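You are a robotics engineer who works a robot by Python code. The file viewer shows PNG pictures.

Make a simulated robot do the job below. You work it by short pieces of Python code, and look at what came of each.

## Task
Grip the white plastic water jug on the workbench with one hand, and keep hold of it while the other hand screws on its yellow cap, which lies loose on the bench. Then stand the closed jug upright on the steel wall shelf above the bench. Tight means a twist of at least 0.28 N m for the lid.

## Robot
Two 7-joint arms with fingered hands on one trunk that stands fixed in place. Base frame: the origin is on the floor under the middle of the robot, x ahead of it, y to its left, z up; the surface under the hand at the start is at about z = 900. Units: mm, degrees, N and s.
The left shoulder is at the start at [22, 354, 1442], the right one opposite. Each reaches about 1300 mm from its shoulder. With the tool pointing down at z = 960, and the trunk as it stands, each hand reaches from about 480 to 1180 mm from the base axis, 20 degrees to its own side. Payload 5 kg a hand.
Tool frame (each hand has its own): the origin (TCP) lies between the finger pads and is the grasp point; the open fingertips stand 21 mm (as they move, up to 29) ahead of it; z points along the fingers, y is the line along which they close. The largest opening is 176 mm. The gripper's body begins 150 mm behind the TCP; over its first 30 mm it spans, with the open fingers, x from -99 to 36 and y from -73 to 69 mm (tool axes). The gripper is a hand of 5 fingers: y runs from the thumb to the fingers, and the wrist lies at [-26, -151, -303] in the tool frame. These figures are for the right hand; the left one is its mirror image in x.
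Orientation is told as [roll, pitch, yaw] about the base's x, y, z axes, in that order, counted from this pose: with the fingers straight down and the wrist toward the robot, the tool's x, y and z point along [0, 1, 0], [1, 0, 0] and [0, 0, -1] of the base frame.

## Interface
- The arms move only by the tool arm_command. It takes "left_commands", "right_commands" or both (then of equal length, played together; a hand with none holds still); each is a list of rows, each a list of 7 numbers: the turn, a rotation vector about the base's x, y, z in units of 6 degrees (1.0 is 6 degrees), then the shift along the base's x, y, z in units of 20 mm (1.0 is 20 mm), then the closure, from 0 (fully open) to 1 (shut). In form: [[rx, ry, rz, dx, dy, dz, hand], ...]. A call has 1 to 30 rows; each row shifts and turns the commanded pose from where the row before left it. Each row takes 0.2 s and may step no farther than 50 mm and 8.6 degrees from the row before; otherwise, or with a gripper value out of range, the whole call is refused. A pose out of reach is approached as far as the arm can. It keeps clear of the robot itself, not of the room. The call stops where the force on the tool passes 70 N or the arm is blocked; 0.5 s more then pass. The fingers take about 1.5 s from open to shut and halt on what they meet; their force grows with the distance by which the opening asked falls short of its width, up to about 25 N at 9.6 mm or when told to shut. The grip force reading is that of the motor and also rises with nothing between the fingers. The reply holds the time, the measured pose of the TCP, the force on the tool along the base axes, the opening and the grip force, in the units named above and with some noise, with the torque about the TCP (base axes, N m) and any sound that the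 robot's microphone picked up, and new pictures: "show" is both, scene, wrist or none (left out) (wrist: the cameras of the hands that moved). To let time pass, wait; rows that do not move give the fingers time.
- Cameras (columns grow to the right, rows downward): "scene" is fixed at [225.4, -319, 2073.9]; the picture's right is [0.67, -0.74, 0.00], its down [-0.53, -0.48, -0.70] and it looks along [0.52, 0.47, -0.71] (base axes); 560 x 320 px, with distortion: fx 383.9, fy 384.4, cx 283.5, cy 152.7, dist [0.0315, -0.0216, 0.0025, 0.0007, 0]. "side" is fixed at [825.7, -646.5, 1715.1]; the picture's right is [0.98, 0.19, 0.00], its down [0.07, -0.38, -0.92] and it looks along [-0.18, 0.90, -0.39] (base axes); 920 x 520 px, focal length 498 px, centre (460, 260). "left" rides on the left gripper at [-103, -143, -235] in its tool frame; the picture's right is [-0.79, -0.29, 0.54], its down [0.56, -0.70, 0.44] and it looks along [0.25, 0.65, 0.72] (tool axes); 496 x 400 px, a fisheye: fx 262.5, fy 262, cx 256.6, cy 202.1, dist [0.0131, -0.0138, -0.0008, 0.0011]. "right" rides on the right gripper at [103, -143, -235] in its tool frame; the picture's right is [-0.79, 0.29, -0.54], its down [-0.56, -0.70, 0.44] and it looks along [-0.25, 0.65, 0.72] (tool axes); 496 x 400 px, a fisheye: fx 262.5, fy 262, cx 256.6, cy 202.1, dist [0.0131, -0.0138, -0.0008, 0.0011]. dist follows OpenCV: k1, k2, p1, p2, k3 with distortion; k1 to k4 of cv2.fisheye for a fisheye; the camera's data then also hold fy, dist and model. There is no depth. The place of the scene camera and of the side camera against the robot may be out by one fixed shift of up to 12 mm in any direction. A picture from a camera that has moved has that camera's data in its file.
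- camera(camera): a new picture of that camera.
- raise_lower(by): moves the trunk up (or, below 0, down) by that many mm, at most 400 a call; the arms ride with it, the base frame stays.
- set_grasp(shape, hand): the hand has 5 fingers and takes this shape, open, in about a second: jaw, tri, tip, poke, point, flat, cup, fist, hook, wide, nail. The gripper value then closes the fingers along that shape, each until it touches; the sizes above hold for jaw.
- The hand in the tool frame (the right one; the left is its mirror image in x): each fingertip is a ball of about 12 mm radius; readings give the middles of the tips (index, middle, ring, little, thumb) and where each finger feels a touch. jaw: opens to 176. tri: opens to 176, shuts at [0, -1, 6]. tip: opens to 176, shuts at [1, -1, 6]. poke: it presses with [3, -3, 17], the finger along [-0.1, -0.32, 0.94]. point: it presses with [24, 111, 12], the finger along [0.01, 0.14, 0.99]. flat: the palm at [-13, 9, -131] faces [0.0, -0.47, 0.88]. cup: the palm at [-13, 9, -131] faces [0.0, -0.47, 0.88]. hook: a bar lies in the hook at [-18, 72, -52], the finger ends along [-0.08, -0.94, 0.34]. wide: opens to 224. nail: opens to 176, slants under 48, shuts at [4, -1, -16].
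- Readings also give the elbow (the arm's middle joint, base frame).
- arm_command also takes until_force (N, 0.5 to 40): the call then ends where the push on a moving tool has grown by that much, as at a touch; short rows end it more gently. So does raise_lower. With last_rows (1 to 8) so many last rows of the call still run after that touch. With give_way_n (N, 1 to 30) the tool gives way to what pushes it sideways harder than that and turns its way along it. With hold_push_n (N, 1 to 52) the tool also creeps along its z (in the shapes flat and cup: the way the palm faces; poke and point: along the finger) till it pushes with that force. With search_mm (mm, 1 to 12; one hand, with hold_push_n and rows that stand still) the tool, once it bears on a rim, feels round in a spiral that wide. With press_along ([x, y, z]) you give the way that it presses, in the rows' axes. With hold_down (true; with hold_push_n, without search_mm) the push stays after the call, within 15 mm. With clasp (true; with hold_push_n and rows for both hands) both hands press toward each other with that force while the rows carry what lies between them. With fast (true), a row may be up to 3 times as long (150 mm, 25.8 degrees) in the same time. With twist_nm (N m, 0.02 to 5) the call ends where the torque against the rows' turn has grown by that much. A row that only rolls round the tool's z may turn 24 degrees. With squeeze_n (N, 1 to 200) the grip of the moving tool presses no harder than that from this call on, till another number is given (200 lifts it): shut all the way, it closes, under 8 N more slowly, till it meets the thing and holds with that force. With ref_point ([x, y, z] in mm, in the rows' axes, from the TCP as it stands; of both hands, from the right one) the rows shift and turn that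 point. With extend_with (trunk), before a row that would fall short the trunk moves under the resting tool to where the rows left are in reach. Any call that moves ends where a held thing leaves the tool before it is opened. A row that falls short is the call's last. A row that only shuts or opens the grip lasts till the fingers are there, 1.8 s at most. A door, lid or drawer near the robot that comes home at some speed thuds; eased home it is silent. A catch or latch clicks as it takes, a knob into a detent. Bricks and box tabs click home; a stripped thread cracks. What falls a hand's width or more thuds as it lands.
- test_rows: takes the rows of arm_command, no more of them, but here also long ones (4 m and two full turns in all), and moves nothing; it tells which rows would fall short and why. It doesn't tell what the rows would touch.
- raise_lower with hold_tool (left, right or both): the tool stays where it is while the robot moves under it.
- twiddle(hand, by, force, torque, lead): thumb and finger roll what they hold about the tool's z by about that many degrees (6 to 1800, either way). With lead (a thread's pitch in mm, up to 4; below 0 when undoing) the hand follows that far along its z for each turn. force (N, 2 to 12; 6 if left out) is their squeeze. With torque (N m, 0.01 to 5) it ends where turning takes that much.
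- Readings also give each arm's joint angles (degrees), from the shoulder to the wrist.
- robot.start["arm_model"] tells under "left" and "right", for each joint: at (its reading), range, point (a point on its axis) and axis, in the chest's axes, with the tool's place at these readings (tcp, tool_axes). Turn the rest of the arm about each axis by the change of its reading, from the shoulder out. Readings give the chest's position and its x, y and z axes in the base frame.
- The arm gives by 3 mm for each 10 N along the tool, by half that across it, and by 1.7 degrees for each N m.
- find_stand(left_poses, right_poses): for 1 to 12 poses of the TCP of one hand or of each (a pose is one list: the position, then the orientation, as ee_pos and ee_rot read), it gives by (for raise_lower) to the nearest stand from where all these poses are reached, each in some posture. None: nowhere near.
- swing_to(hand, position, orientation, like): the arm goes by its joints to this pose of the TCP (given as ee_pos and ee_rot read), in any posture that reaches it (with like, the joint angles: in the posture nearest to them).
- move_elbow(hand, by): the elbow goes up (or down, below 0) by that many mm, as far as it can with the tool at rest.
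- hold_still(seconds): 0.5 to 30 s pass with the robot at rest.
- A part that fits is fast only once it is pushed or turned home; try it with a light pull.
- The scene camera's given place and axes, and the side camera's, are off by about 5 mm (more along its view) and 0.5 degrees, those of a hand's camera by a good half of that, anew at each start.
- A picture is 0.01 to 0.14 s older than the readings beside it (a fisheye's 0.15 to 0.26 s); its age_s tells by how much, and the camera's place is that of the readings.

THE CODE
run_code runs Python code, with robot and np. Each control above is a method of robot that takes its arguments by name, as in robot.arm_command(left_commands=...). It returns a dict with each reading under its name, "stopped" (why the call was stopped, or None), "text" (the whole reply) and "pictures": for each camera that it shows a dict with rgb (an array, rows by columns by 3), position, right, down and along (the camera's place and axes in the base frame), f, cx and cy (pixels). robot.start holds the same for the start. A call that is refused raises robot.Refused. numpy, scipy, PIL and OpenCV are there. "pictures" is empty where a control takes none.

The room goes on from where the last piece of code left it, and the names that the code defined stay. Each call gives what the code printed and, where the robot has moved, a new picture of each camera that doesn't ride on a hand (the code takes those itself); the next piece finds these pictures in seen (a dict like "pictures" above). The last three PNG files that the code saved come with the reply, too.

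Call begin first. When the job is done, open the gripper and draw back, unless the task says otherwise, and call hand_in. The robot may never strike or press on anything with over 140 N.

Request:
begin()

```text
The code runs in /workdir/runs/start0.
time: 0.0
left_ee_pos: [635.4, 358.5, 1643.5]
left_ee_rot: [-0.1, -0.1, 0.0]
left_contact_force: [0.8, -0.4, 0.4]
left_torque: [0.05, 0.06, 0.0]
left_grip_width: 175.5
left_gripper_force: 0.1
left_shape: jaw
left_fingertips: [[-10.9, 99.8, 5.6], [19.8, 100.6, 6.2], [48.4, 101.6, 0.1], [74.6, 97.9, -32.5], [-0.5, -100.9, 3.7]]
left_joint angles: [-8.2, 139.2, 44.9, 100.3, 119.8, -73.4, 42.2]
left_elbow: [105.6, 659.6, 1831.3]
right_ee_pos: [739.5, -193.5, 1564.9]
right_ee_rot: [-0.1, 0.1, 0.0]
right_contact_force: [0.1, -0.4, -0.2]
right_torque: [-0.01, 0.05, 0.03]
right_grip_width: 175.5
right_gripper_force: 0.1
right_shape: jaw
right_fingertips: [[11.0, 99.5, 6.2], [-19.4, 100.0, 6.1], [-48.2, 101.3, 0.4], [-75.2, 97.6, -32.6], [0.2, -101.5, 4.3]]
right_joint angles: [125.1, 33.8, -84.2, 94.5, 87.6, -94.3, 60.5]
right_elbow: [378.8, -601.0, 1691.6]
trunk travel left (down, up): [-600.0, 201.0]
chest position: [23.0, 0.6, 1441.3]
chest axes: [[0.9997, 0.0, -0.0235], [0.0, 1.0, -0.0001], [0.0235, 0.0001, 0.9997]]
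at 0 s; pictures: scene, side
```

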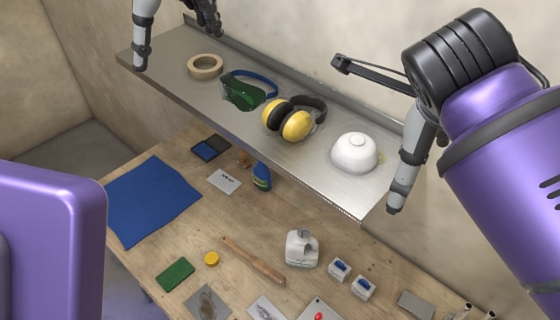

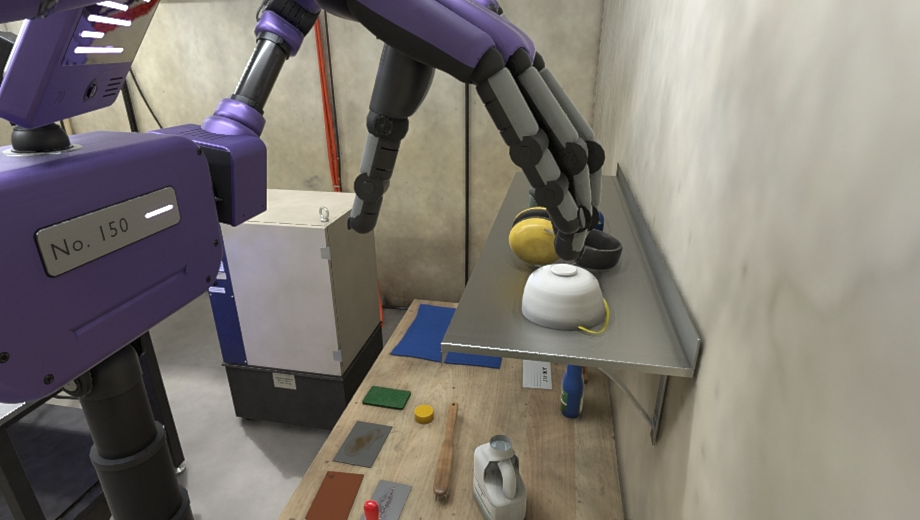

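```python
import numpy as np, cv2, json
from PIL import Image
print(robot.start.keys())
print(robot.start['arm_model'])
pics={}
for c in ['scene','side','left','right']:
    r=robot.camera(camera=c)
    p=r['pictures'][c]; pics[c]=p
    print(c,{k:v for k,v in p.items() if k!='rgb'})
def save(p,name,s=2,box=None):
    im=p['rgb'] if isinstance(p,dict) else p
    if box: im=im[box[1]:box[3],box[0]:box[2]]
    im=cv2.resize(np.asarray(im),None,fx=s,fy=s,interpolation=cv2.INTER_CUBIC)
    Image.fromarray(im).save(name)
save(pics['scene'],'a.png',3)
save(pics['left'],'b.png',2)
save(pics['right'],'c.png',2)
```

```text
dict_keys(['stopped', 'text', 'time', 'left_ee_pos', 'left_ee_rot', 'left_contact_force', 'left_torque', 'left_grip_width', 'left_gripper_force', 'left_shape', 'left_fingertips', 'left_joint angles', 'left_elbow', 'right_ee_pos', 'right_ee_rot', 'right_contact_force', 'right_torque', 'right_grip_width', 'right_gripper_force', 'right_shape', 'right_fingertips', 'right_joint angles', 'right_elbow', 'trunk travel left (down, up)', 'chest position', 'chest axes', 'pictures', 'arm_model'])
{'left': {'at': [-8.2, 139.21, 44.94, 100.33, 119.84, -73.38, 42.17], 'range': [[-66.0, 170.0], [-23.0, 147.0], [-147.0, 147.0], [2.0, 144.0], [-164.0, 164.0], [-115.0, 115.0], [-172.0, 172.0]], 'point': [[-0.8, 268.3, 0.3], [-0.8, 354.1, 0.3], [13.8, 451.9, 112.7], [75.7, 660.5, 388.6], [192.1, 585.7, 451.5], [421.3, 384.1, 522.4], [456.0, 384.2, 479.7]], 'axis': [[0.0, -1.0, -0.0001], [0.9917, 0.0, -0.1283], [-0.0972, -0.6532, -0.7509], [0.6412, 0.536, -0.5492], [-0.7314, 0.6434, -0.2261], [-0.5204, -0.7409, -0.4246], [-0.6315, -0.0009, 0.7754]], 'slides': [False, False, False, False, False, False, False], 'tcp': [583.3, 358.2, 225.6], 'tool_axes': [[-0.0003, 1.0, 0.0009], [0.9993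, 0.0002, 0.0376], [0.0376, 0.0009, -0.9993]]}, 'right': {'at': [125.14, 33.76, -84.21, 94.53, 87.61, -94.29, 60.53], 'range': [[-66.0, 170.0], [-23.0, 147.0], [-147.0, 147.0], [2.0, 144.0], [-164.0, 164.0], [-115.0, 115.0], [-172.0, 172.0]], 'point': [[-0.8, -268.5, 0.2], [-0.8, -354.2, 0.2], [100.0, -437.4, 73.3], [349.4, -601.2, 258.9], [424.4, -491.1, 332.0], [529.0, -219.0, 446.9], [563.7, -219.1, 404.3]], 'axis': [[0.0, -1.0, -0.0001], [0.5873, 0.0, -0.8093], [0.6729, -0.5557, 0.4883], [-0.6297, -0.084, 0.7723], [0.3338, 0.8684, 0.3666], [0.6746, -0.4918, 0.5506], [0.6316, -0.0016, -0.7753]], 'slides': [False, False, False, False, False, False, False], 'tcp': [691.1, -193.3, 150.1], 'tool_axes': [[0.0009, 1.0, -0.0014], [0.9993, -0.0008, 0.0378], [0.0378, -0.0014, -0.9993]]}}
scene {'position': array([ 225.4, -319. , 2073.9]), 'right': array([ 0.6726, -0.74  ,  0.    ]), 'down': array([-0.5282, -0.4801, -0.7004]), 'along': array([ 0.5182,  0.4711, -0.7138]), 'f': 383.9, 'cx': 283.5, 'cy': 152.7, 'fy': 384.4, 'dist': array([ 0.0315, -0.0216,  0.0025,  0.0007,  0.    ]), 'model': 'radial', 'age_s': 0.057}
side {'position': array([ 825.7, -646.5, 1715.1]), 'right': array([0.9814, 0.1922, 0.    ]), 'down': array([ 0.0744, -0.3797, -0.9221]), 'along': array([-0.1773,  0.9049, -0.3869]), 'f': 498.0, 'cx': 460.0, 'cy': 260.0, 'age_s': 0.066}
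left {'position': array([ 492.4,  255.8, 1879.1]), 'right': array([-0.2888, -0.7902, -0.5407]), 'down': array([-0.7019,  0.5588, -0.4418]), 'along': array([ 0.6512,  0.2519, -0.7159]), 'f': 262.5, 'cx': 256.6, 'cy': 202.1, 'fy': 262.0, 'dist': array([ 0.0131, -0.0138, -0.0008,  0.0011]), 'model': 'fisheye', 'age_s': 0.198}
right {'position': array([ 597. ,  -88.9, 1799.8]), 'right': array([ 0.2875, -0.79  ,  0.5416]), 'down': array([-0.7017, -0.5586, -0.4422]), 'along': array([ 0.6519, -0.2529, -0.7149]), 'f': 262.5, 'cx': 256.6, 'cy': 202.1, 'fy': 262.0, 'dist': array([ 0.0131, -0.0138, -0.0008,  0.0011]), 'model': 'fisheye', 'age_s': 0.225}
at 0 s; pictures: a.png, b.png, c.png
```

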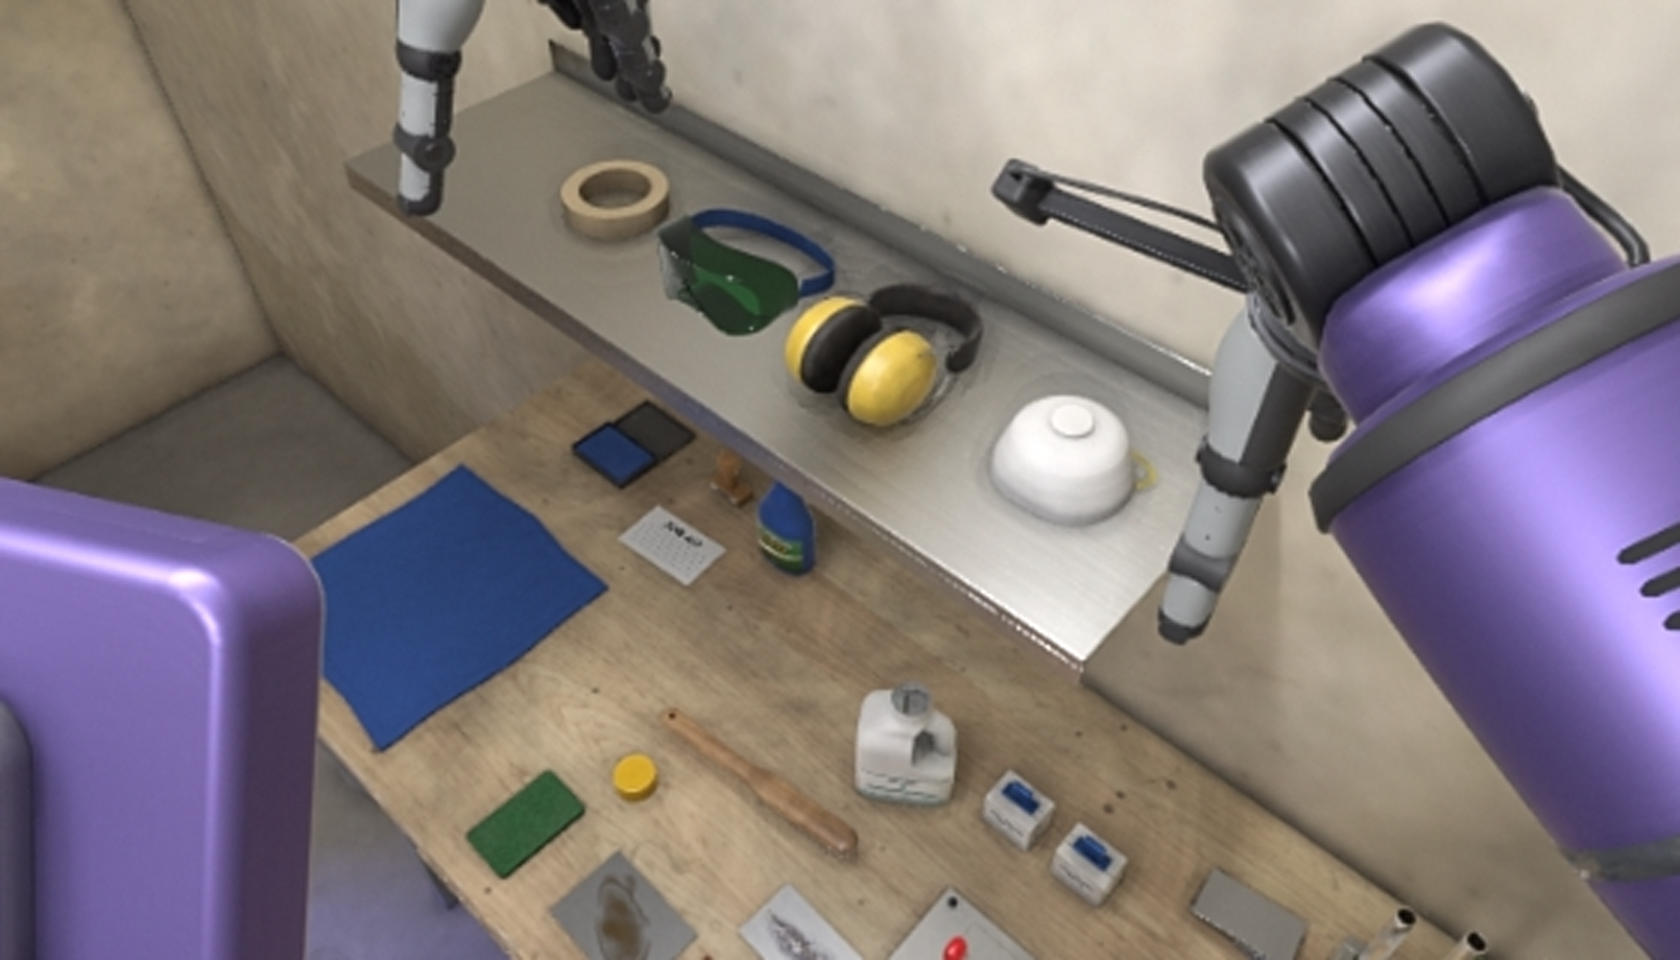

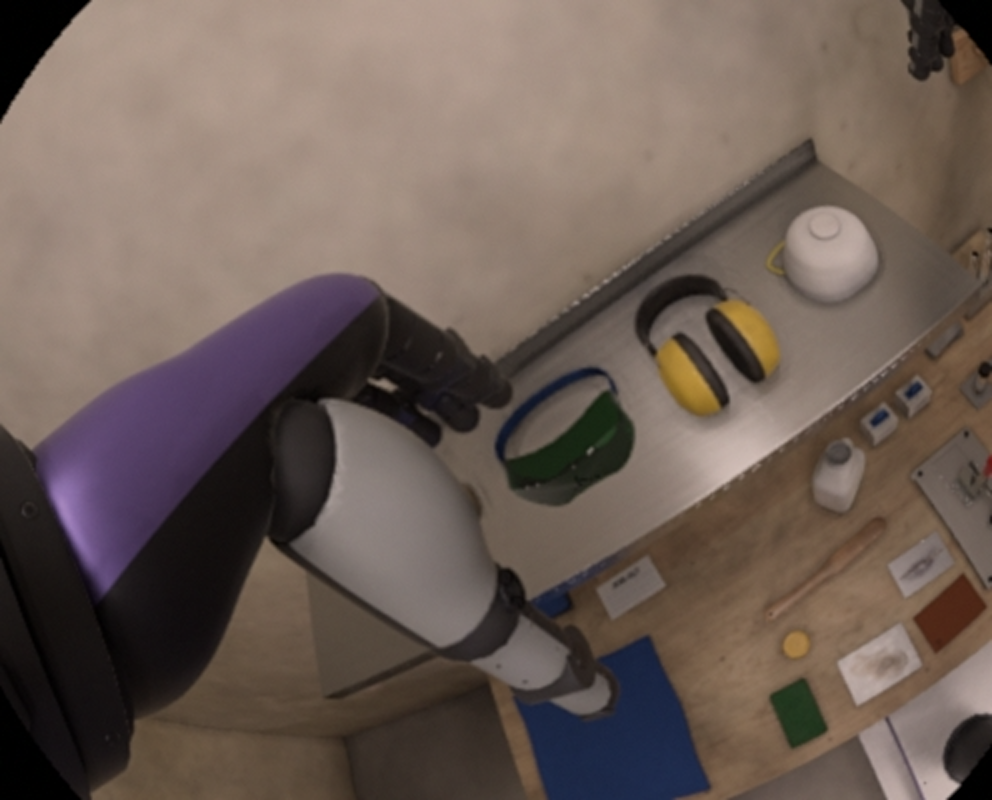

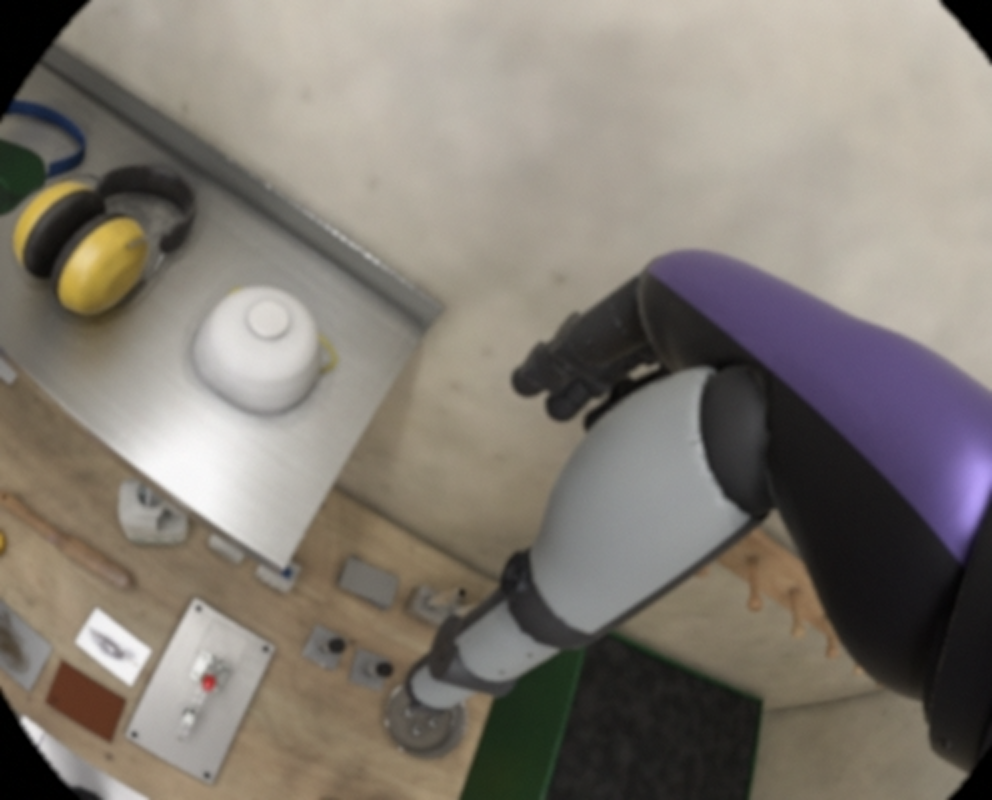

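```python
from scipy.spatial.transform import Rotation as Rot
def camR(p): return np.array([p['right'],p['down'],p['along']],float)
def Kof(p): return np.array([[p['f'],0,p['cx']],[0,p.get('fy',p['f']),p['cy']],[0,0,1.]])
def ray(p,u,v):
    K=Kof(p); pt=np.array([[[u,v]]],float)
    m=p.get('model')
    if m=='fisheye':
        x=(u-p['cx'])/p['f']; y=(v-p['cy'])/p['fy']; td=np.hypot(x,y); th=td; k=p['dist']
        for i in range(20): th=td/(1+k[0]*th**2+k[1]*th**4+k[2]*th**6+k[3]*th**8)
        d=np.array([np.sin(th)*x/max(td,1e-9),np.sin(th)*y/max(td,1e-9),np.cos(th)])
    elif m=='radial':
        n=cv2.undistortPoints(pt,K,np.array(p['dist']))[0,0]; d=np.array([n[0],n[1],1])
    else:
        d=np.array([(u-p['cx'])/p['f'],(v-p['cy'])/p['f'],1])
    d=camR(p).T@d
    return np.array(p['position'],float),d/np.linalg.norm(d)
def proj(p,X):
    X=np.atleast_2d(np.array(X,float)); c=(X-p['position'])@camR(p).T
    m=p.get('model')
    if m=='fisheye':
        r=np.hypot(c[:,0],c[:,1]); th=np.arctan2(r,c[:,2]); k=p['dist']
        td=th*(1+k[0]*th**2+k[1]*th**4+k[2]*th**6+k[3]*th**8)
        return np.stack([p['cx']+p['f']*td*c[:,0]/r,p['cy']+p['fy']*td*c[:,1]/r],1)
    if m=='radial':
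        return cv2.projectPoints(c,np.zeros(3),np.zeros(3),Kof(p),np.array(p['dist']))[0][:,0]
    return np.stack([p['cx']+p['f']*c[:,0]/c[:,2],p['cy']+p['f']*c[:,1]/c[:,2]],1)
def onz(p,u,v,z):
    o,d=ray(p,u,v); return o+d*(z-o[2])/d[2]
def tri(obs):
    A=np.zeros((3,3));b=np.zeros(3);L=[]
    for p,u,v in obs:
        o,d=ray(p,u,v); M=np.eye(3)-np.outer(d,d); A+=M; b+=M@o; L.append((o,M))
    X=np.linalg.solve(A,b)
    return X.round(1),[round(float(np.linalg.norm(M@(X-o))),1) for o,M in L]
def crop(p,box,s=6,grid=10):
    im=np.asarray(p['rgb'])[box[1]:box[3],box[0]:box[2]]
    im=cv2.resize(im,None,fx=s,fy=s,interpolation=cv2.INTER_CUBIC).copy()
    if grid:
        for u in range((box[0]//grid+1)*grid,box[2],grid):
            x=int((u-box[0]+.5)*s); cv2.line(im,(x,0),(x,8),(255,0,0),1)
            if u%(2*grid)==0: cv2.putText(im,str(u),(x-12,20),0,.4,(255,0,0),1)
        for v in range((box[1]//grid+1)*grid,box[3],grid):
            y=int((v-box[1]+.5)*s); cv2.line(im,(0,y),(8,y),(255,0,0),1)
            if v%(2*grid)==0: cv2.putText(im,str(v),(10,y+4),0,.4,(255,0,0),1)
    return im
def sv(im,n): Image.fromarray(im).save(n)
np.set_printoptions(suppress=True,precision=2)
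sv(crop(pics['scene'],(190,210,390,320),7),'a.png')
sv(crop(pics['side'],(390,390,570,520),7),'b.png')
sv(crop(pics['left'],(370,180,496,350),6),'c.png')
S,D,L,R_=pics['scene'],pics['side'],pics['left'],pics['right']
print('cap',tri([(S,211.3,257.5),(D,424,410),(L,397.5,322)]))
print('neck',tri([(S,303,232.5),(D,500,442),(L,419,226)]))
print('shelf fr',tri([(S,360.3,220),(D,442,343),(R_,143,283)]))
print('shelf br',tri([(D,693,368),(L,408,81),(R_,211,167)]))
print('shelf fl',tri([(S,115,55),(L,164,347)]))
```

```text
cap (array([549.5, 295.6, 909.3]), [4.7, 2.3, 3.4])
neck (array([ 758.9,   76.7, 1047.4]), [5.6, 1.8, 4.4])
shelf fr (array([ 699.4, -115.3, 1370.2]), [2.5, 1.5, 3.1])
shelf br (array([ 997. , -113.7, 1372.4]), [2.6, 3.2, 4.1])
shelf fl (array([ 689.9,  856.1, 1384. ]), [4.9, 4.9])
at 0 s; pictures: a.png, b.png, c.png
```

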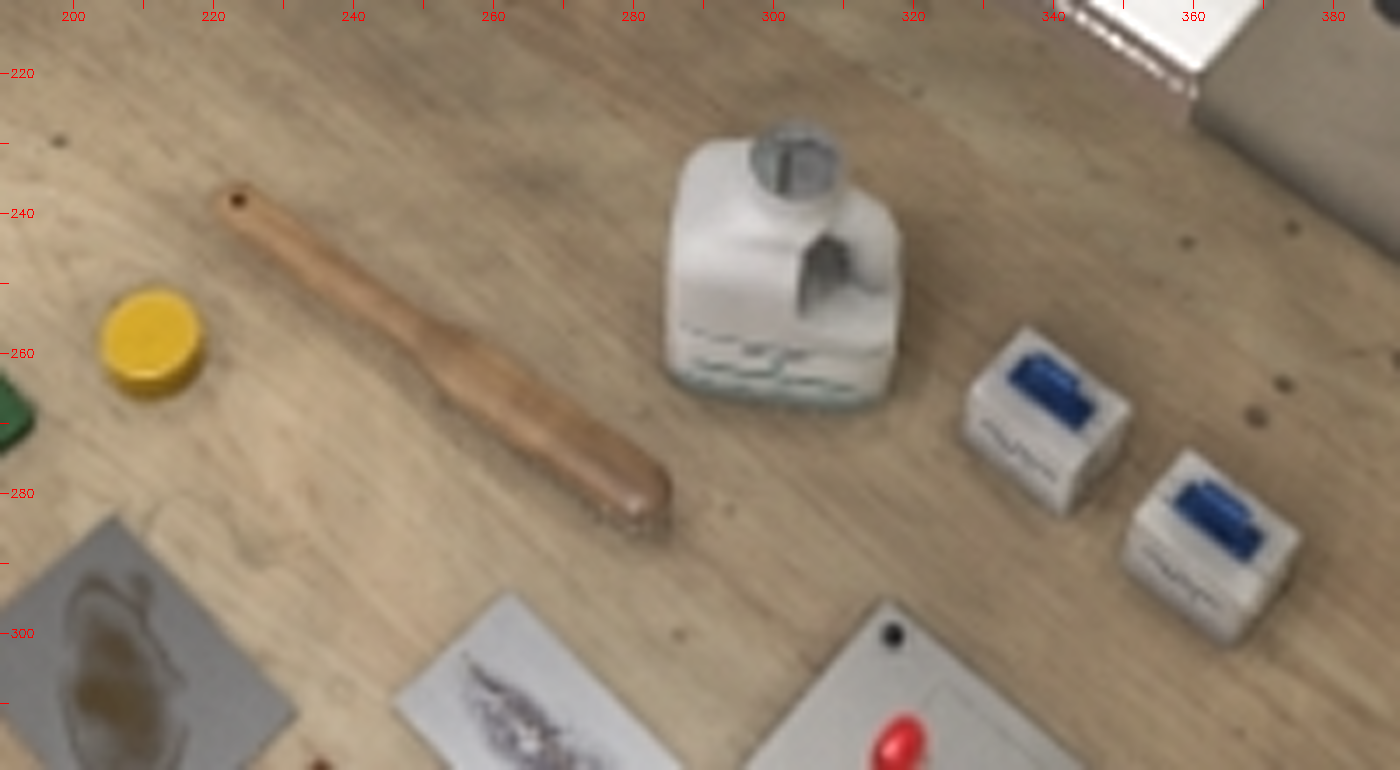

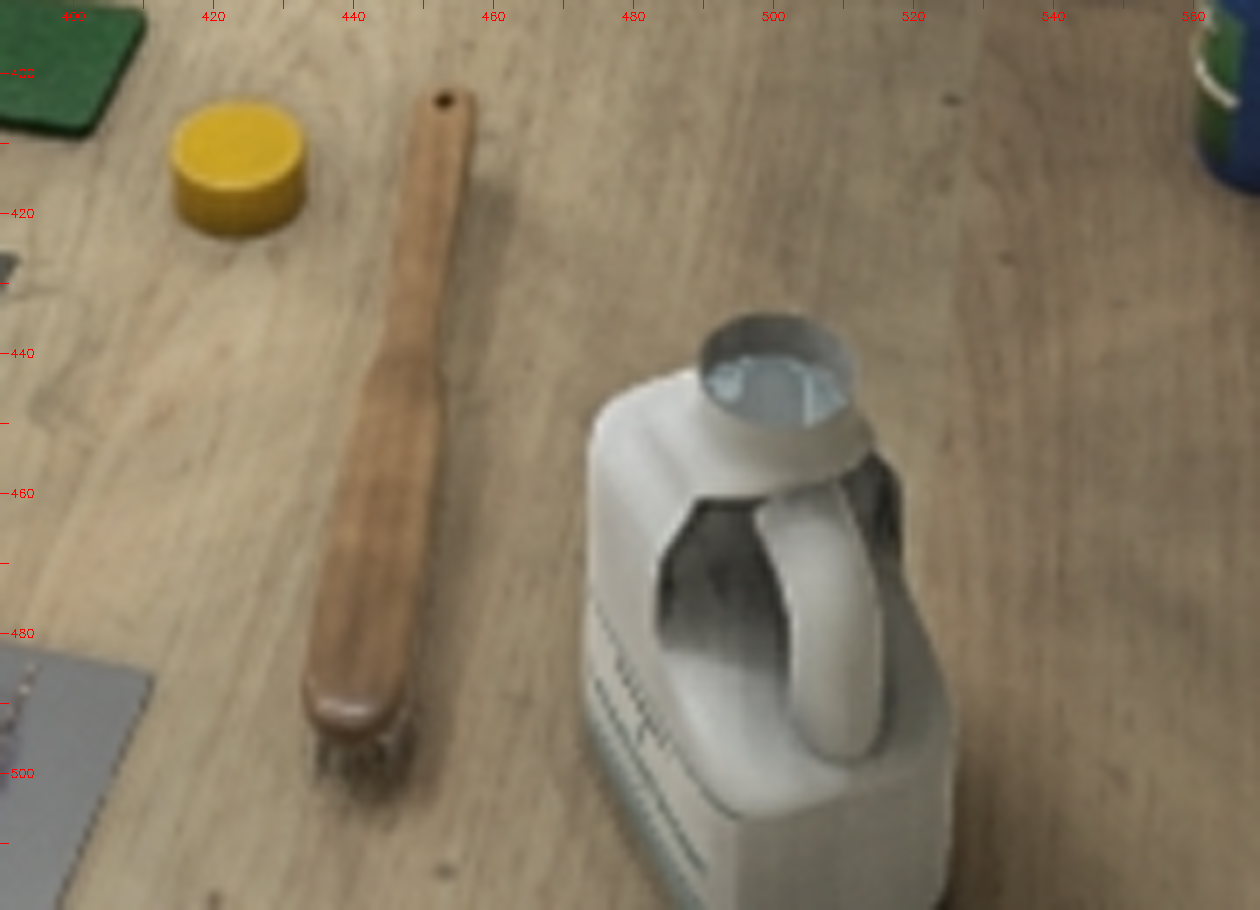

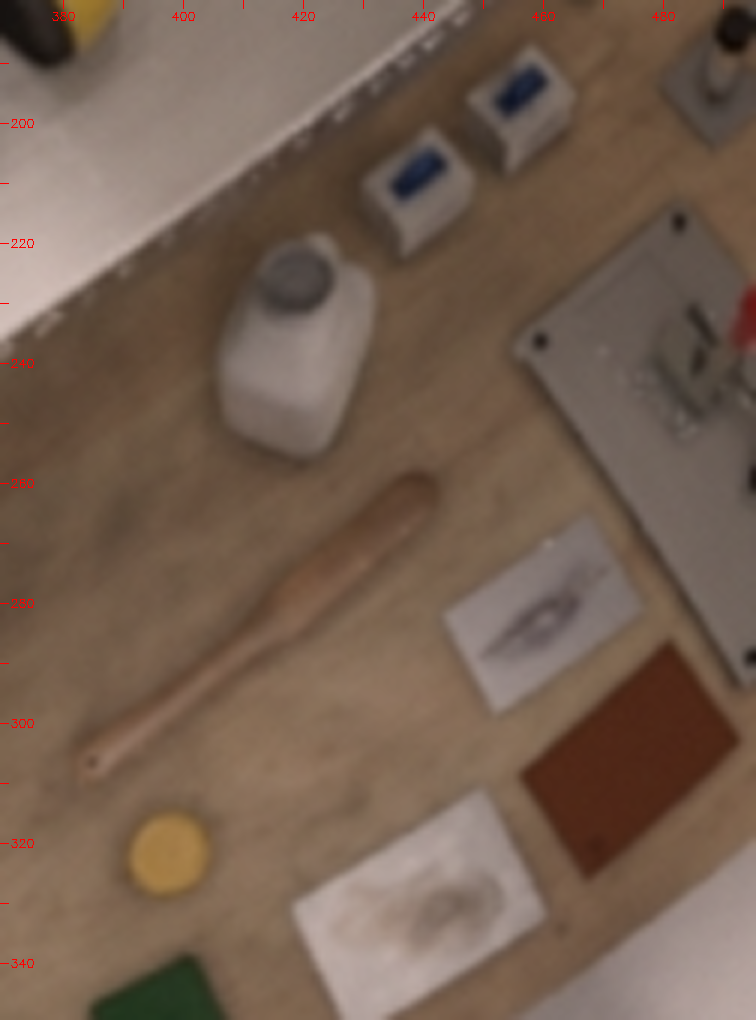

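```python
print('grey plate corner',tri([(S,205.8,283.2),(L,418,331),(D,355,421)]))
print('feather card corner',tri([(S,262.3,294.2),(L,452.5,298.5),(D,380,480)]))
print('feather card corner2',tri([(S,245.7,310.3),(L,452.5,298.5),(D,380,480)]))
print('feather card corner3',tri([(S,262.3,294.2),(L,443.3,282),(D,411,486.3)]))
print('bolt',tri([(S,317,300.2),(L,459.3,236.3),(R_,98,304)]))
print('brush hole',tri([(S,223.4,238),(L,385,306.3),(D,452.8,403.7)]))
def ortho(p,z,xr,yr,res=1.0,grid=50):
    xs=np.arange(xr[1],xr[0],-res); ys=np.arange(yr[1],yr[0],-res)
    Y,X=np.meshgrid(ys,xs)
    P=np.stack([X.ravel(),Y.ravel(),np.full(X.size,z)],1)
    uv=proj(p,P).reshape(X.shape+(2,)).astype(np.float32)
    im=cv2.remap(np.asarray(p['rgb']),uv[...,0],uv[...,1],cv2.INTER_CUBIC).copy()
    for x in range(int(np.ceil(xr[0]/grid))*grid,int(xr[1]),grid):
        r=int((xr[1]-x)/res); cv2.line(im,(0,r),(12,r),(255,0,0),1); cv2.putText(im,str(x),(14,r+4),0,.4,(255,0,0),1)
        for y in range(int(np.ceil(yr[0]/grid))*grid,int(yr[1]),grid):
            c=int((yr[1]-y)/res); cv2.circle(im,(c,r),1,(255,0,0),-1)
    for y in range(int(np.ceil(yr[0]/grid))*grid,int(yr[1]),grid):
        c=int((yr[1]-y)/res); cv2.line(im,(c,0),(c,12),(255,0,0),1); cv2.putText(im,str(y),(c-12,24),0,.4,(255,0,0),1)
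    return im
sv(ortho(S,893,(350,1050),(-500,900)),'a.png')
sv(np.vstack([ortho(S,1374,(650,1030),(-200,900)),ortho(L,1374,(650,1030),(-200,900))]),'b.png')
sv(ortho(R_,893,(350,1050),(-800,400)),'c.png')
```

```text
grey plate corner (array([455.9, 224.4, 936.6]), [14.6, 34.9, 48.1])
feather card corner (array([532.4,  77. , 922.3]), [33.5, 24.8, 17.9])
feather card corner2 (array([510. ,  88.5, 891. ]), [5.9, 4.2, 2.5])
feather card corner3 (array([579.3,  85.7, 891.4]), [5.8, 4.1, 2.4])
bolt (array([671.7, -52.5, 919.8]), [4.9, 5.7, 5.1])
brush hole (array([619.2, 308.2, 930.4]), [6.3, 4.6, 2.3])
at 0 s; pictures: a.png, b.png, c.png
```

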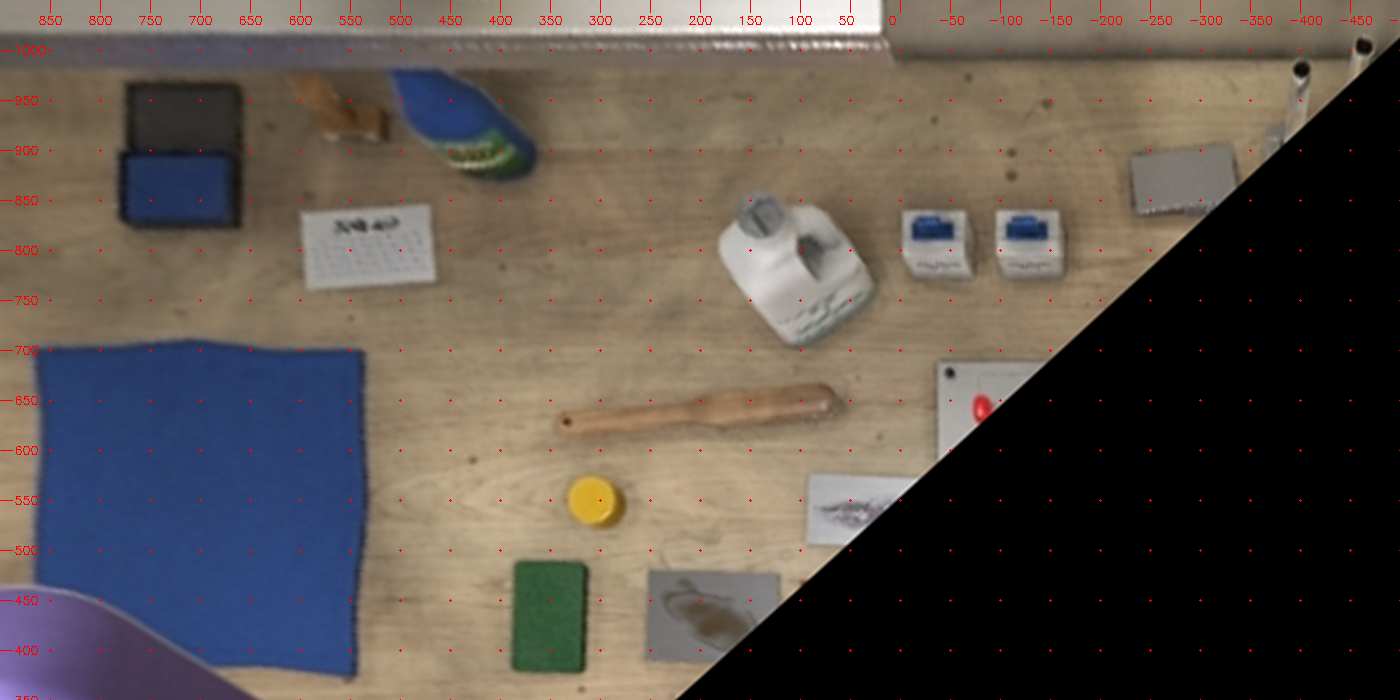

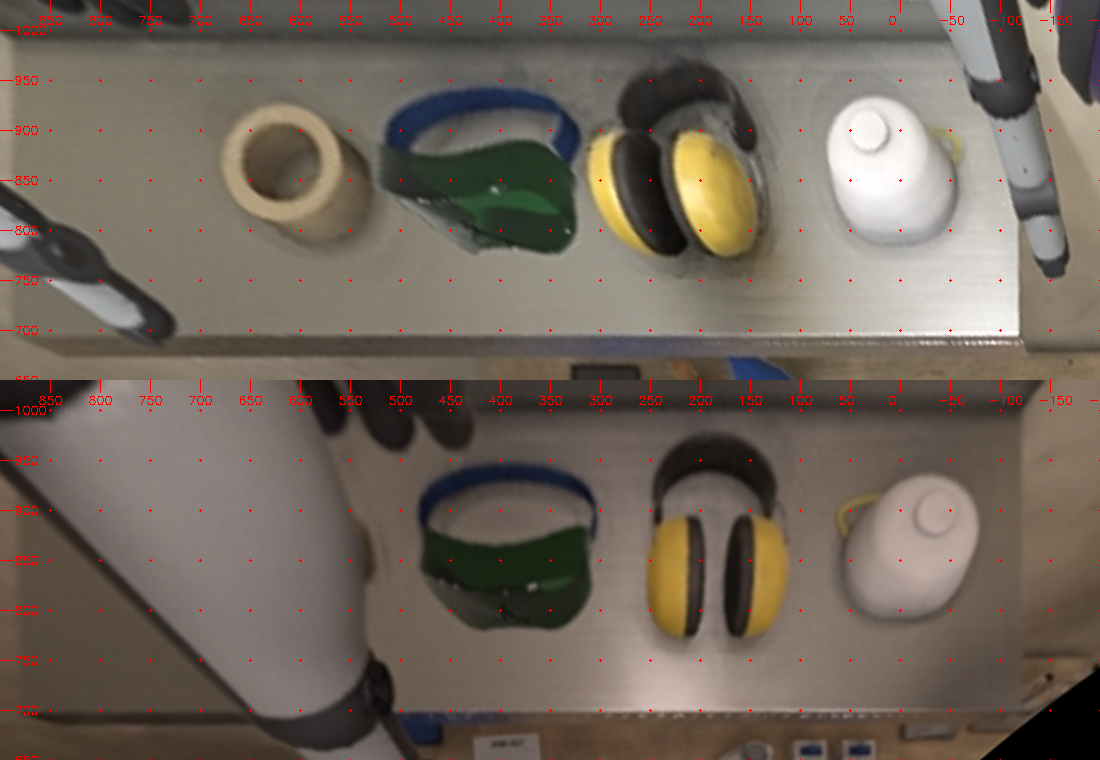

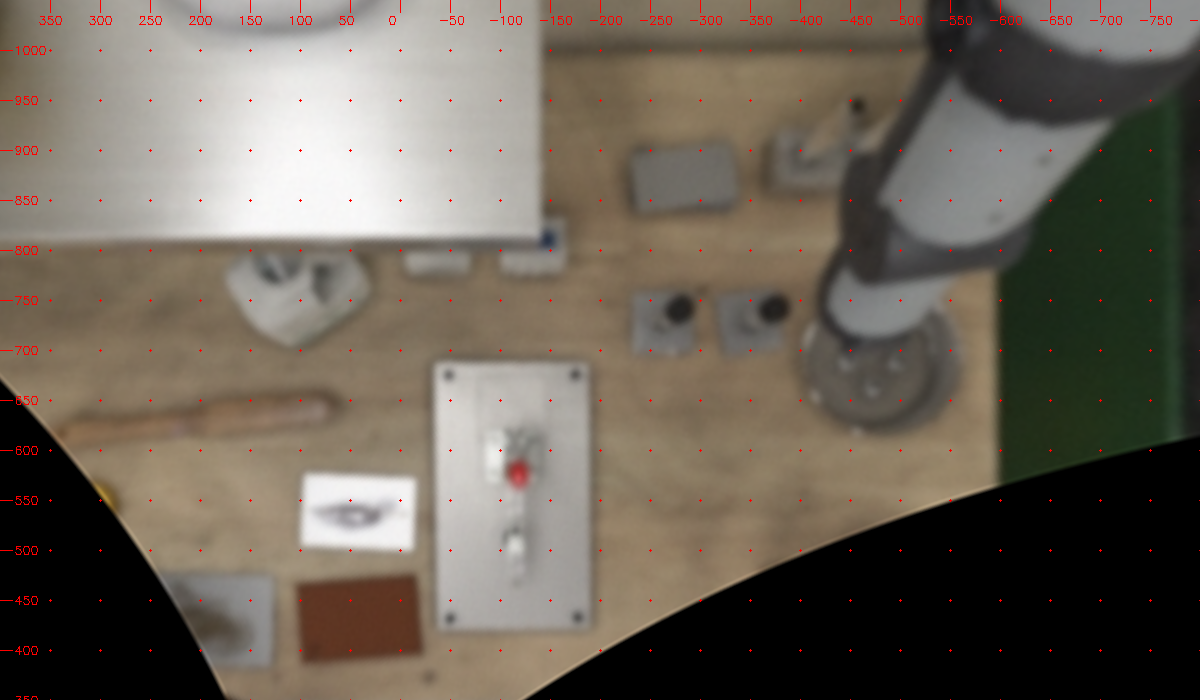

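```python
from scipy.optimize import least_squares
R0=np.array([[0,1,0],[1,0,0],[0,0,-1.]]).T
def rpy2R(r): return Rot.from_euler('xyz',r,degrees=True).as_matrix()@R0
def R2rpy(R): return Rot.from_matrix(R@R0.T).as_euler('xyz',degrees=True)
AM=robot.start['arm_model']
st=dict(robot.start)
def upd(r):
    global st
    for k,v in r.items():
        if k not in('pictures',): st[k]=v
    return r
def pose(h): return np.array(st[h+'_ee_pos'],float),rpy2R(st[h+'_ee_rot'])
def fk(h,q,chest=None):
    m=AM[h]; R=np.eye(3); t=np.zeros(3); pts=[]
    for i in range(7):
        p=np.array(m['point'][i]); a=np.array(m['axis'][i]); a=a/np.linalg.norm(a)
        pts.append(R@p+t)
        Ri=Rot.from_rotvec(a*np.radians(q[i]-m['at'][i])).as_matrix()
        t=R@(p-Ri@p)+t; R=R@Ri
    tcp=R@np.array(m['tcp'])+t; Rt=R@np.array(m['tool_axes']).T
    C=np.array(st['chest axes']).T; c=np.array(st['chest position'] if chest is None else chest,float)
    return C@tcp+c, C@Rt, np.array(pts)@C.T+c
for h in['left','right']:
    p,Rm,pts=fk(h,st[h+'_joint angles']); print(p,R2rpy(Rm),pts[3],st[h+'_ee_pos'])
def ik(h,p,Rm,q0,chest=None,w=0.02):
    lo,hi=np.array(AM[h]['range']).T
    def f(q):
        a,b,_=fk(h,q,chest)
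        return np.r_[a-p,300*Rot.from_matrix(b@Rm.T).as_rotvec(),w*(q-q0)]
    s=least_squares(f,np.clip(q0,lo+3,hi-3),bounds=(lo+2,hi-2))
    return s.x,np.linalg.norm(s.fun[:6])
def sideR(head,pitch):
    # left hand, index up; tool z heading (deg) and pitched down
    a=np.radians(head);b=np.radians(pitch)
    z=np.array([np.cos(a)*np.cos(b),np.sin(a)*np.cos(b),-np.sin(b)])
    y=np.array([-np.sin(a),np.cos(a),0]); x=np.cross(y,z)
    return np.array([x,y,z]).T
def sols(h,p,Rm,chest=None,n=12):
    lo,hi=np.array(AM[h]['range']).T; rng=np.random.default_rng(0); out=[]
    for i in range(n):
        q0=(lo+hi)/2+(hi-lo)*rng.uniform(-.3,.3,7)
        q,e=ik(h,np.array(p,float),Rm,q0,chest)
        if e<2: out.append(q); print(q.round(0),fk(h,q,chest)[2][3].round(0))
    return out
print('grasp'); _=sols('left',(760,75,975),sideR(-58,25))
print('shelf'); _=sols('left',(820,770,1455),sideR(-10,25))
```

```text
[ 611.73  359.48 1653.08] [ 0.04 -0.81  0.1 ] [ 107.82  661.22 1827.87] [635.4, 358.5, 1643.5]
[ 717.76 -193.31 1574.91] [-0.07 -0.79 -0.08] [ 378.41 -600.88 1691.63] [739.5, -193.5, 1564.9]
grasp
[  64.   41. -105.  112.  159.   58.   -4.] [ 379.  652. 1256.]
[  7.  17. -29. 112.  -5. -42.  99.] [108. 485. 966.]
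[  78.   36. -123.  112.  -20.  -63. -170.] [ 432.  621. 1332.]
[ -2. -21.   1. 112.  16. -46.  36.] [ 35. 177. 974.]
[  4.  11. -23. 112.  -1. -41.  87.] [ 83. 435. 951.]
[ 14.  27. -41. 112. -11. -43. 117.] [ 156.  557. 1004.]
shelf
[  35.   48.    9.  112. -162.   86.  -81.] [ 241.  727. 1189.]
[143.  -6. 132. 112. -31. -38. -53.] [ 346.  329. 1822.]
[-12. 102.  18. 112.  37. -58. 151.] [  82.  840. 1550.]
[ 85. -18.  70. 112. -30. -74.  12.] [ 507.  234. 1410.]
[ -20.   99.   29.  112. -144.   60.  -33.] [  86.  845. 1520.]
[  -8.  106.   11.  112. -143.   55.  -25.] [  80.  832. 1581.]
[  82.   85.  -66.  112. -146.   66.  -42.] [ 102.  849. 1444.]
[ -11.  145.  -17.  112.   23.  -32. -152.] [ 138.  650. 1829.]
[ 81. -16.  66. 112. -29. -76.  15.] [ 507.  245. 1379.]
[ 36.  46.  10. 112.  17. -86.  98.] [ 247.  721. 1184.]
[ 69.  84. -53. 112.  34. -67. 137.] [ 105.  848. 1433.]
at 0 s; pictures: none, as the robot has not moved
```

```python
r=upd(robot.hold_still(seconds=0.5)); print(r['text'])
def tips(h):
    p,Rm=pose(h); return p+np.array(st[h+'_fingertips'])@Rm.T
def mark(p,pts,box,s=4,col=(255,0,0),im=None):
    if im is None: im=crop(p,box,s,20)
    for u,v in proj(p,pts):
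        cv2.circle(im,(int((u-box[0]+.5)*s),int((v-box[1]+.5)*s)),3,col,-1)
    return im
T=np.vstack([tips('left'),tips('right')])
T2=[]
for h in['left','right']:
    p,Rm,_=fk(h,st[h+'_joint angles']); T2.append(p+np.array(st[h+'_fingertips'])@Rm.T)
T2=np.vstack(T2)
box=(300,120,640,300); im=mark(D,T,box); sv(mark(D,T2,box,col=(0,255,0),im=im),'a.png')
box=(100,0,460,240); im=mark(S,T,box); sv(mark(S,T2,box,col=(0,255,0),im=im),'b.png')
```

```text
time: 0.5
left_ee_pos: [634.5, 358.1, 1643.2]
left_ee_rot: [0.0, 0.0, 0.0]
left_contact_force: [0.5, 0.4, -0.3]
left_mean force: [-0.39, 0.02, 0.14]
left_torque: [-0.03, 0.02, -0.01]
left_grip_width: 175.5
left_gripper_force: 0.1
left_shape: jaw
left_fingertips: [[-10.9, 99.8, 5.6], [19.8, 100.6, 6.2], [48.4, 101.6, 0.1], [74.6, 97.9, -32.5], [-0.5, -100.9, 3.7]]
left_joint angles: [-8.2, 139.2, 44.9, 100.4, 119.8, -73.3, 42.2]
left_elbow: [111.6, 658.7, 1829.5]
right_ee_pos: [740.0, -194.2, 1564.8]
right_ee_rot: [-0.1, 0.2, -0.1]
right_contact_force: [0.9, -0.5, 0.7]
right_mean force: [0.59, -0.02, 0.04]
right_torque: [0.01, 0.02, 0.0]
right_grip_width: 175.5
right_gripper_force: 0.0
right_shape: jaw
right_fingertips: [[11.0, 99.5, 6.2], [-19.4, 100.0, 6.1], [-48.2, 101.3, 0.4], [-75.2, 97.6, -32.6], [0.2, -101.5, 4.3]]
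right_joint angles: [125.1, 33.8, -84.2, 94.5, 87.6, -94.3, 60.5]
right_elbow: [380.1, -600.9, 1690.6]
trunk travel left (down, up): [-600.0, 201.0]
chest position: [22.9, 0.6, 1441.3]
chest axes: [[0.9997, 0.0, -0.0234], [0.0, 1.0, 0.0], [0.0234, 0.0, 0.9997]]
at 1 s; pictures: scene, side, a.png, b.png
```

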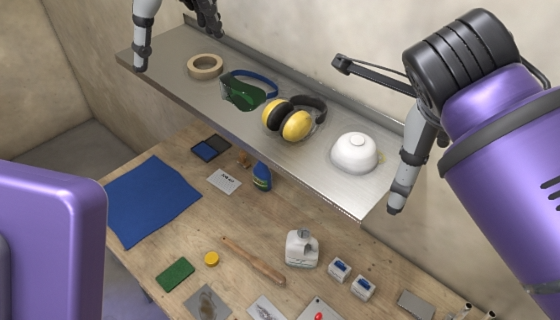

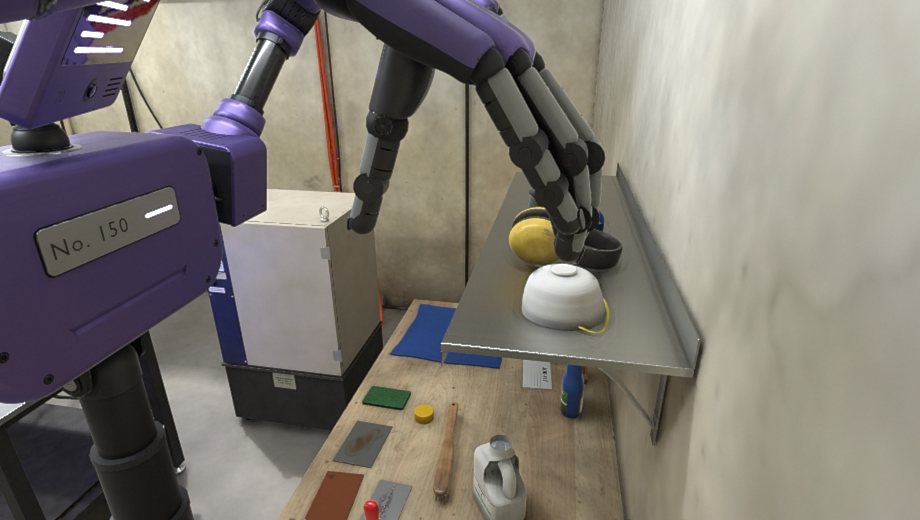

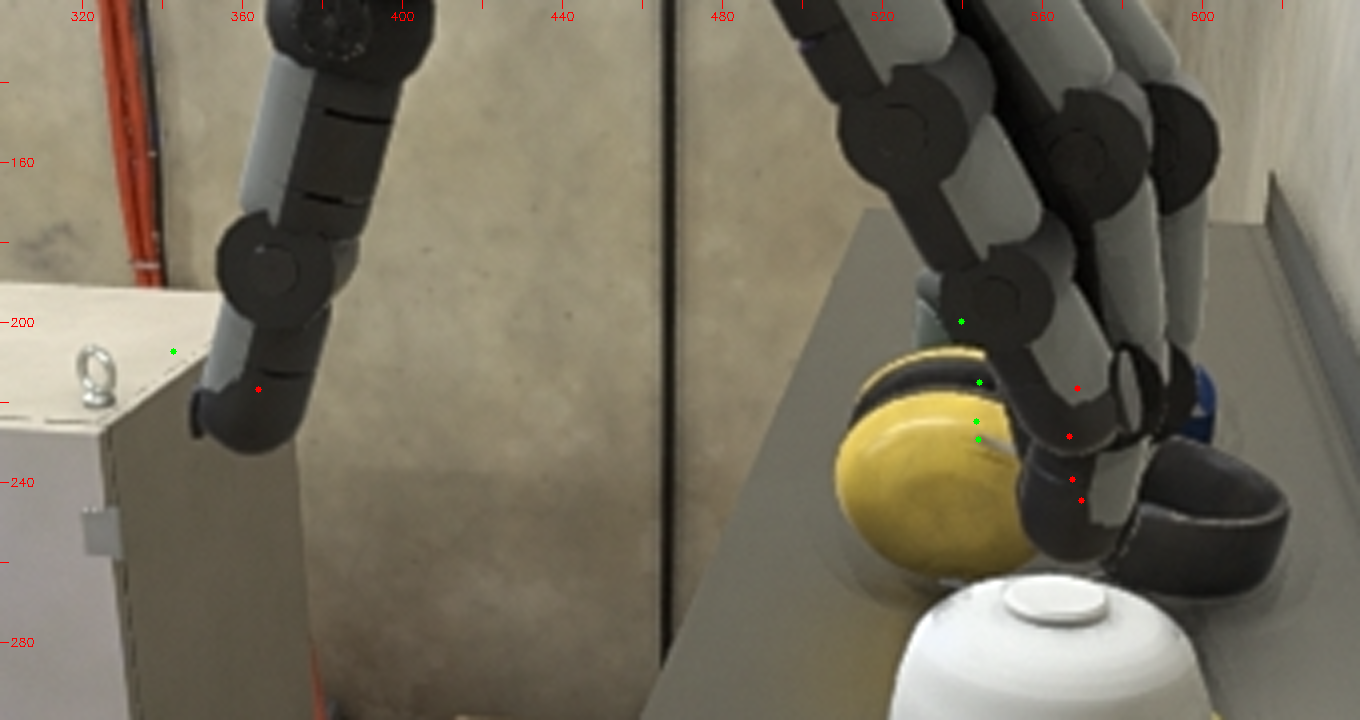

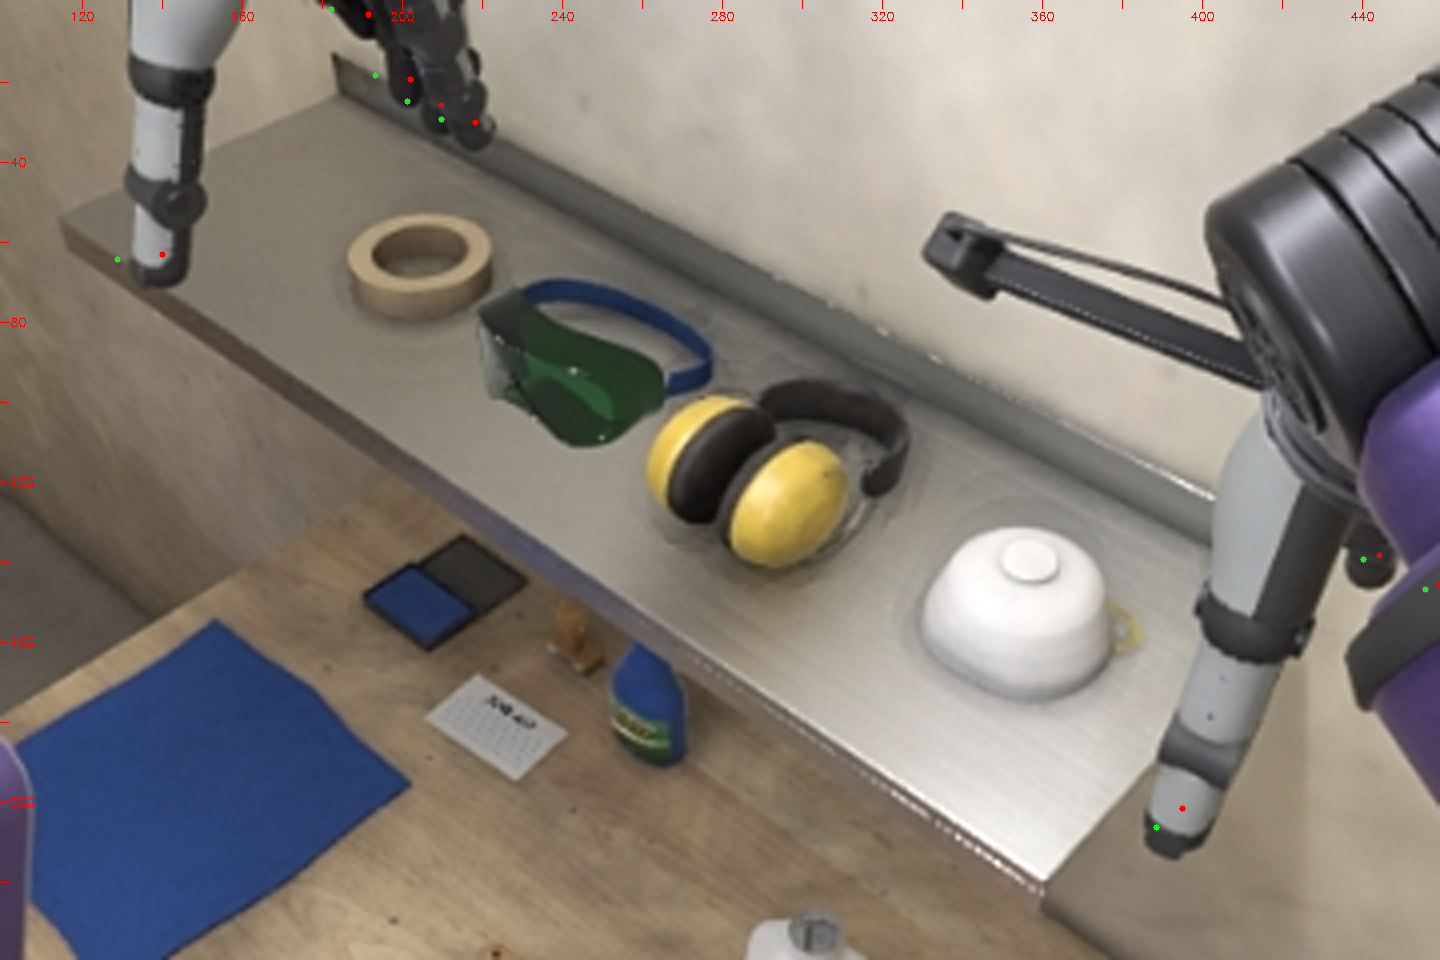

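```python
grip={'left':0.0,'right':0.0}
def mkrows(p0,Ra,p1,Rb,g,step=30,astep=6,smooth=False,n=None):
    d=np.array(p1,float)-p0; rv=Rot.from_matrix(Rb@Ra.T).as_rotvec(degrees=True)
    m=max(np.linalg.norm(d)/step,np.linalg.norm(rv)/astep)
    if smooth:
        N=n or max(2,int(np.ceil(m*1.57))); s=(1-np.cos(np.pi*np.arange(N+1)/N))/2
    else:
        N=n or max(1,int(np.ceil(m))); s=np.arange(N+1)/N
    return [list(rv*k/6)+list(d*k/20)+[g] for k in np.diff(s)]
def brief(h=None):
    for a in ([h] if h else ['left','right']):
        print(a,st[a+'_ee_pos'],st[a+'_ee_rot'],'F',st[a+'_contact_force'],'T',st[a+'_torque'],'w',st[a+'_grip_width'],'gf',st[a+'_gripper_force'],'q',st[a+'_joint angles'],'el',st[a+'_elbow'])
def extra(r):
    known=('time','left_','right_','trunk travel','chest')
    for l in r['text'].split('\n'):
        if not l.startswith(known) or 'touch' in l or 'mean' in l: print('  >',l)
def send(h,rows,**kw):
    for i in range(0,len(rows),30):
        r=upd(robot.arm_command(**{h+'_commands':[[float(x) for x in w] for w in rows[i:i+30]]},**kw))
        extra(r)
        if r['stopped']: print('STOPPED',r['stopped']); break
    return r
def move(h,p=None,R=None,g=None,d=None,step=30,astep=6,smooth=False,test=False,**kw):
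    p0,Ra=pose(h)
    if g is not None and not test: grip[h]=g
    if p is None: p=p0+(np.array(d,float) if d is not None else 0)
    if R is None: R=Ra
    R=np.array(R,float)
    if R.shape==(3,): R=rpy2R(R)
    rows=mkrows(p0,Ra,p,R,grip[h],step,astep,smooth)
    if test:
        if len(rows)>30: rows=mkrows(p0,Ra,p,R,grip[h],n=30)
        r=robot.test_rows(**{h+'_commands':[[float(x) for x in w] for w in rows]}); print(r['text']); return r
    r=send(h,rows,**kw); brief(h); return r
def cam(c): return robot.camera(camera=c)['pictures'][c]
move('left',(470,520,1643),test=True)
move('right',(480,-250,1565),test=True)
move('left',(470,520,1643))
move('right',(480,-250,1565))
for s in['tip','tri']:
    r=upd(robot.set_grasp(shape=s,hand='right')); print(s,st['right_fingertips'],st['right_grip_width']); extra(r)
```

```text
every row is in reach
left fingertips at the last pose, as now bent (base frame): [[568.0, 509.0, 1639.0], [568.0, 539.0, 1638.0], [569.0, 568.0, 1645.0], [566.0, 595.0, 1677.0], [367.0, 520.0, 1641.0]]
every row is in reach
right fingertips at the last pose, as now bent (base frame): [[578.0, -239.0, 1560.0], [578.0, -269.0, 1559.0], [579.0, -298.0, 1566.0], [576.0, -324.0, 1598.0], [377.0, -249.0, 1561.0]]
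  > left joints allow a turn about the tool's z of: [110.0, -90.0]
left [465.4, 522.9, 1646.0] [0.0, -0.2, 0.1] F [-0.8, 0.0, 0.0] T [0.03, -0.01, 0.01] w 175.6 gf 0.1 q [11.3, 115.5, 42.4, 110.7, 115.5, -93.2, 36.3] el [7.2, 795.0, 1678.3]
  > right joints allow a turn about the tool's z of: [130.0, -160.0]
right [475.9, -248.7, 1568.5] [-0.1, 0.1, -0.1] F [0.1, -0.6, -0.2] T [-0.02, -0.07, -0.01] w 175.9 gf 0.1 q [135.3, 48.2, -75.3, 123.6, 105.2, -103.9, 77.8] el [271.5, -701.9, 1698.9]
tip [[0.1, 99.8, 5.0], [-16.3, -5.4, -80.3], [-43.6, -14.2, -89.1], [-64.1, -15.7, -100.2], [0.2, -101.5, 4.3]] 176.2
tri [[15.6, 99.2, 6.6], [-16.5, 90.6, 7.5], [-43.0, -13.5, -96.1], [-63.6, -14.5, -107.7], [0.2, -101.5, 4.3]] 170.1
at 8 s; pictures: scene, side
```

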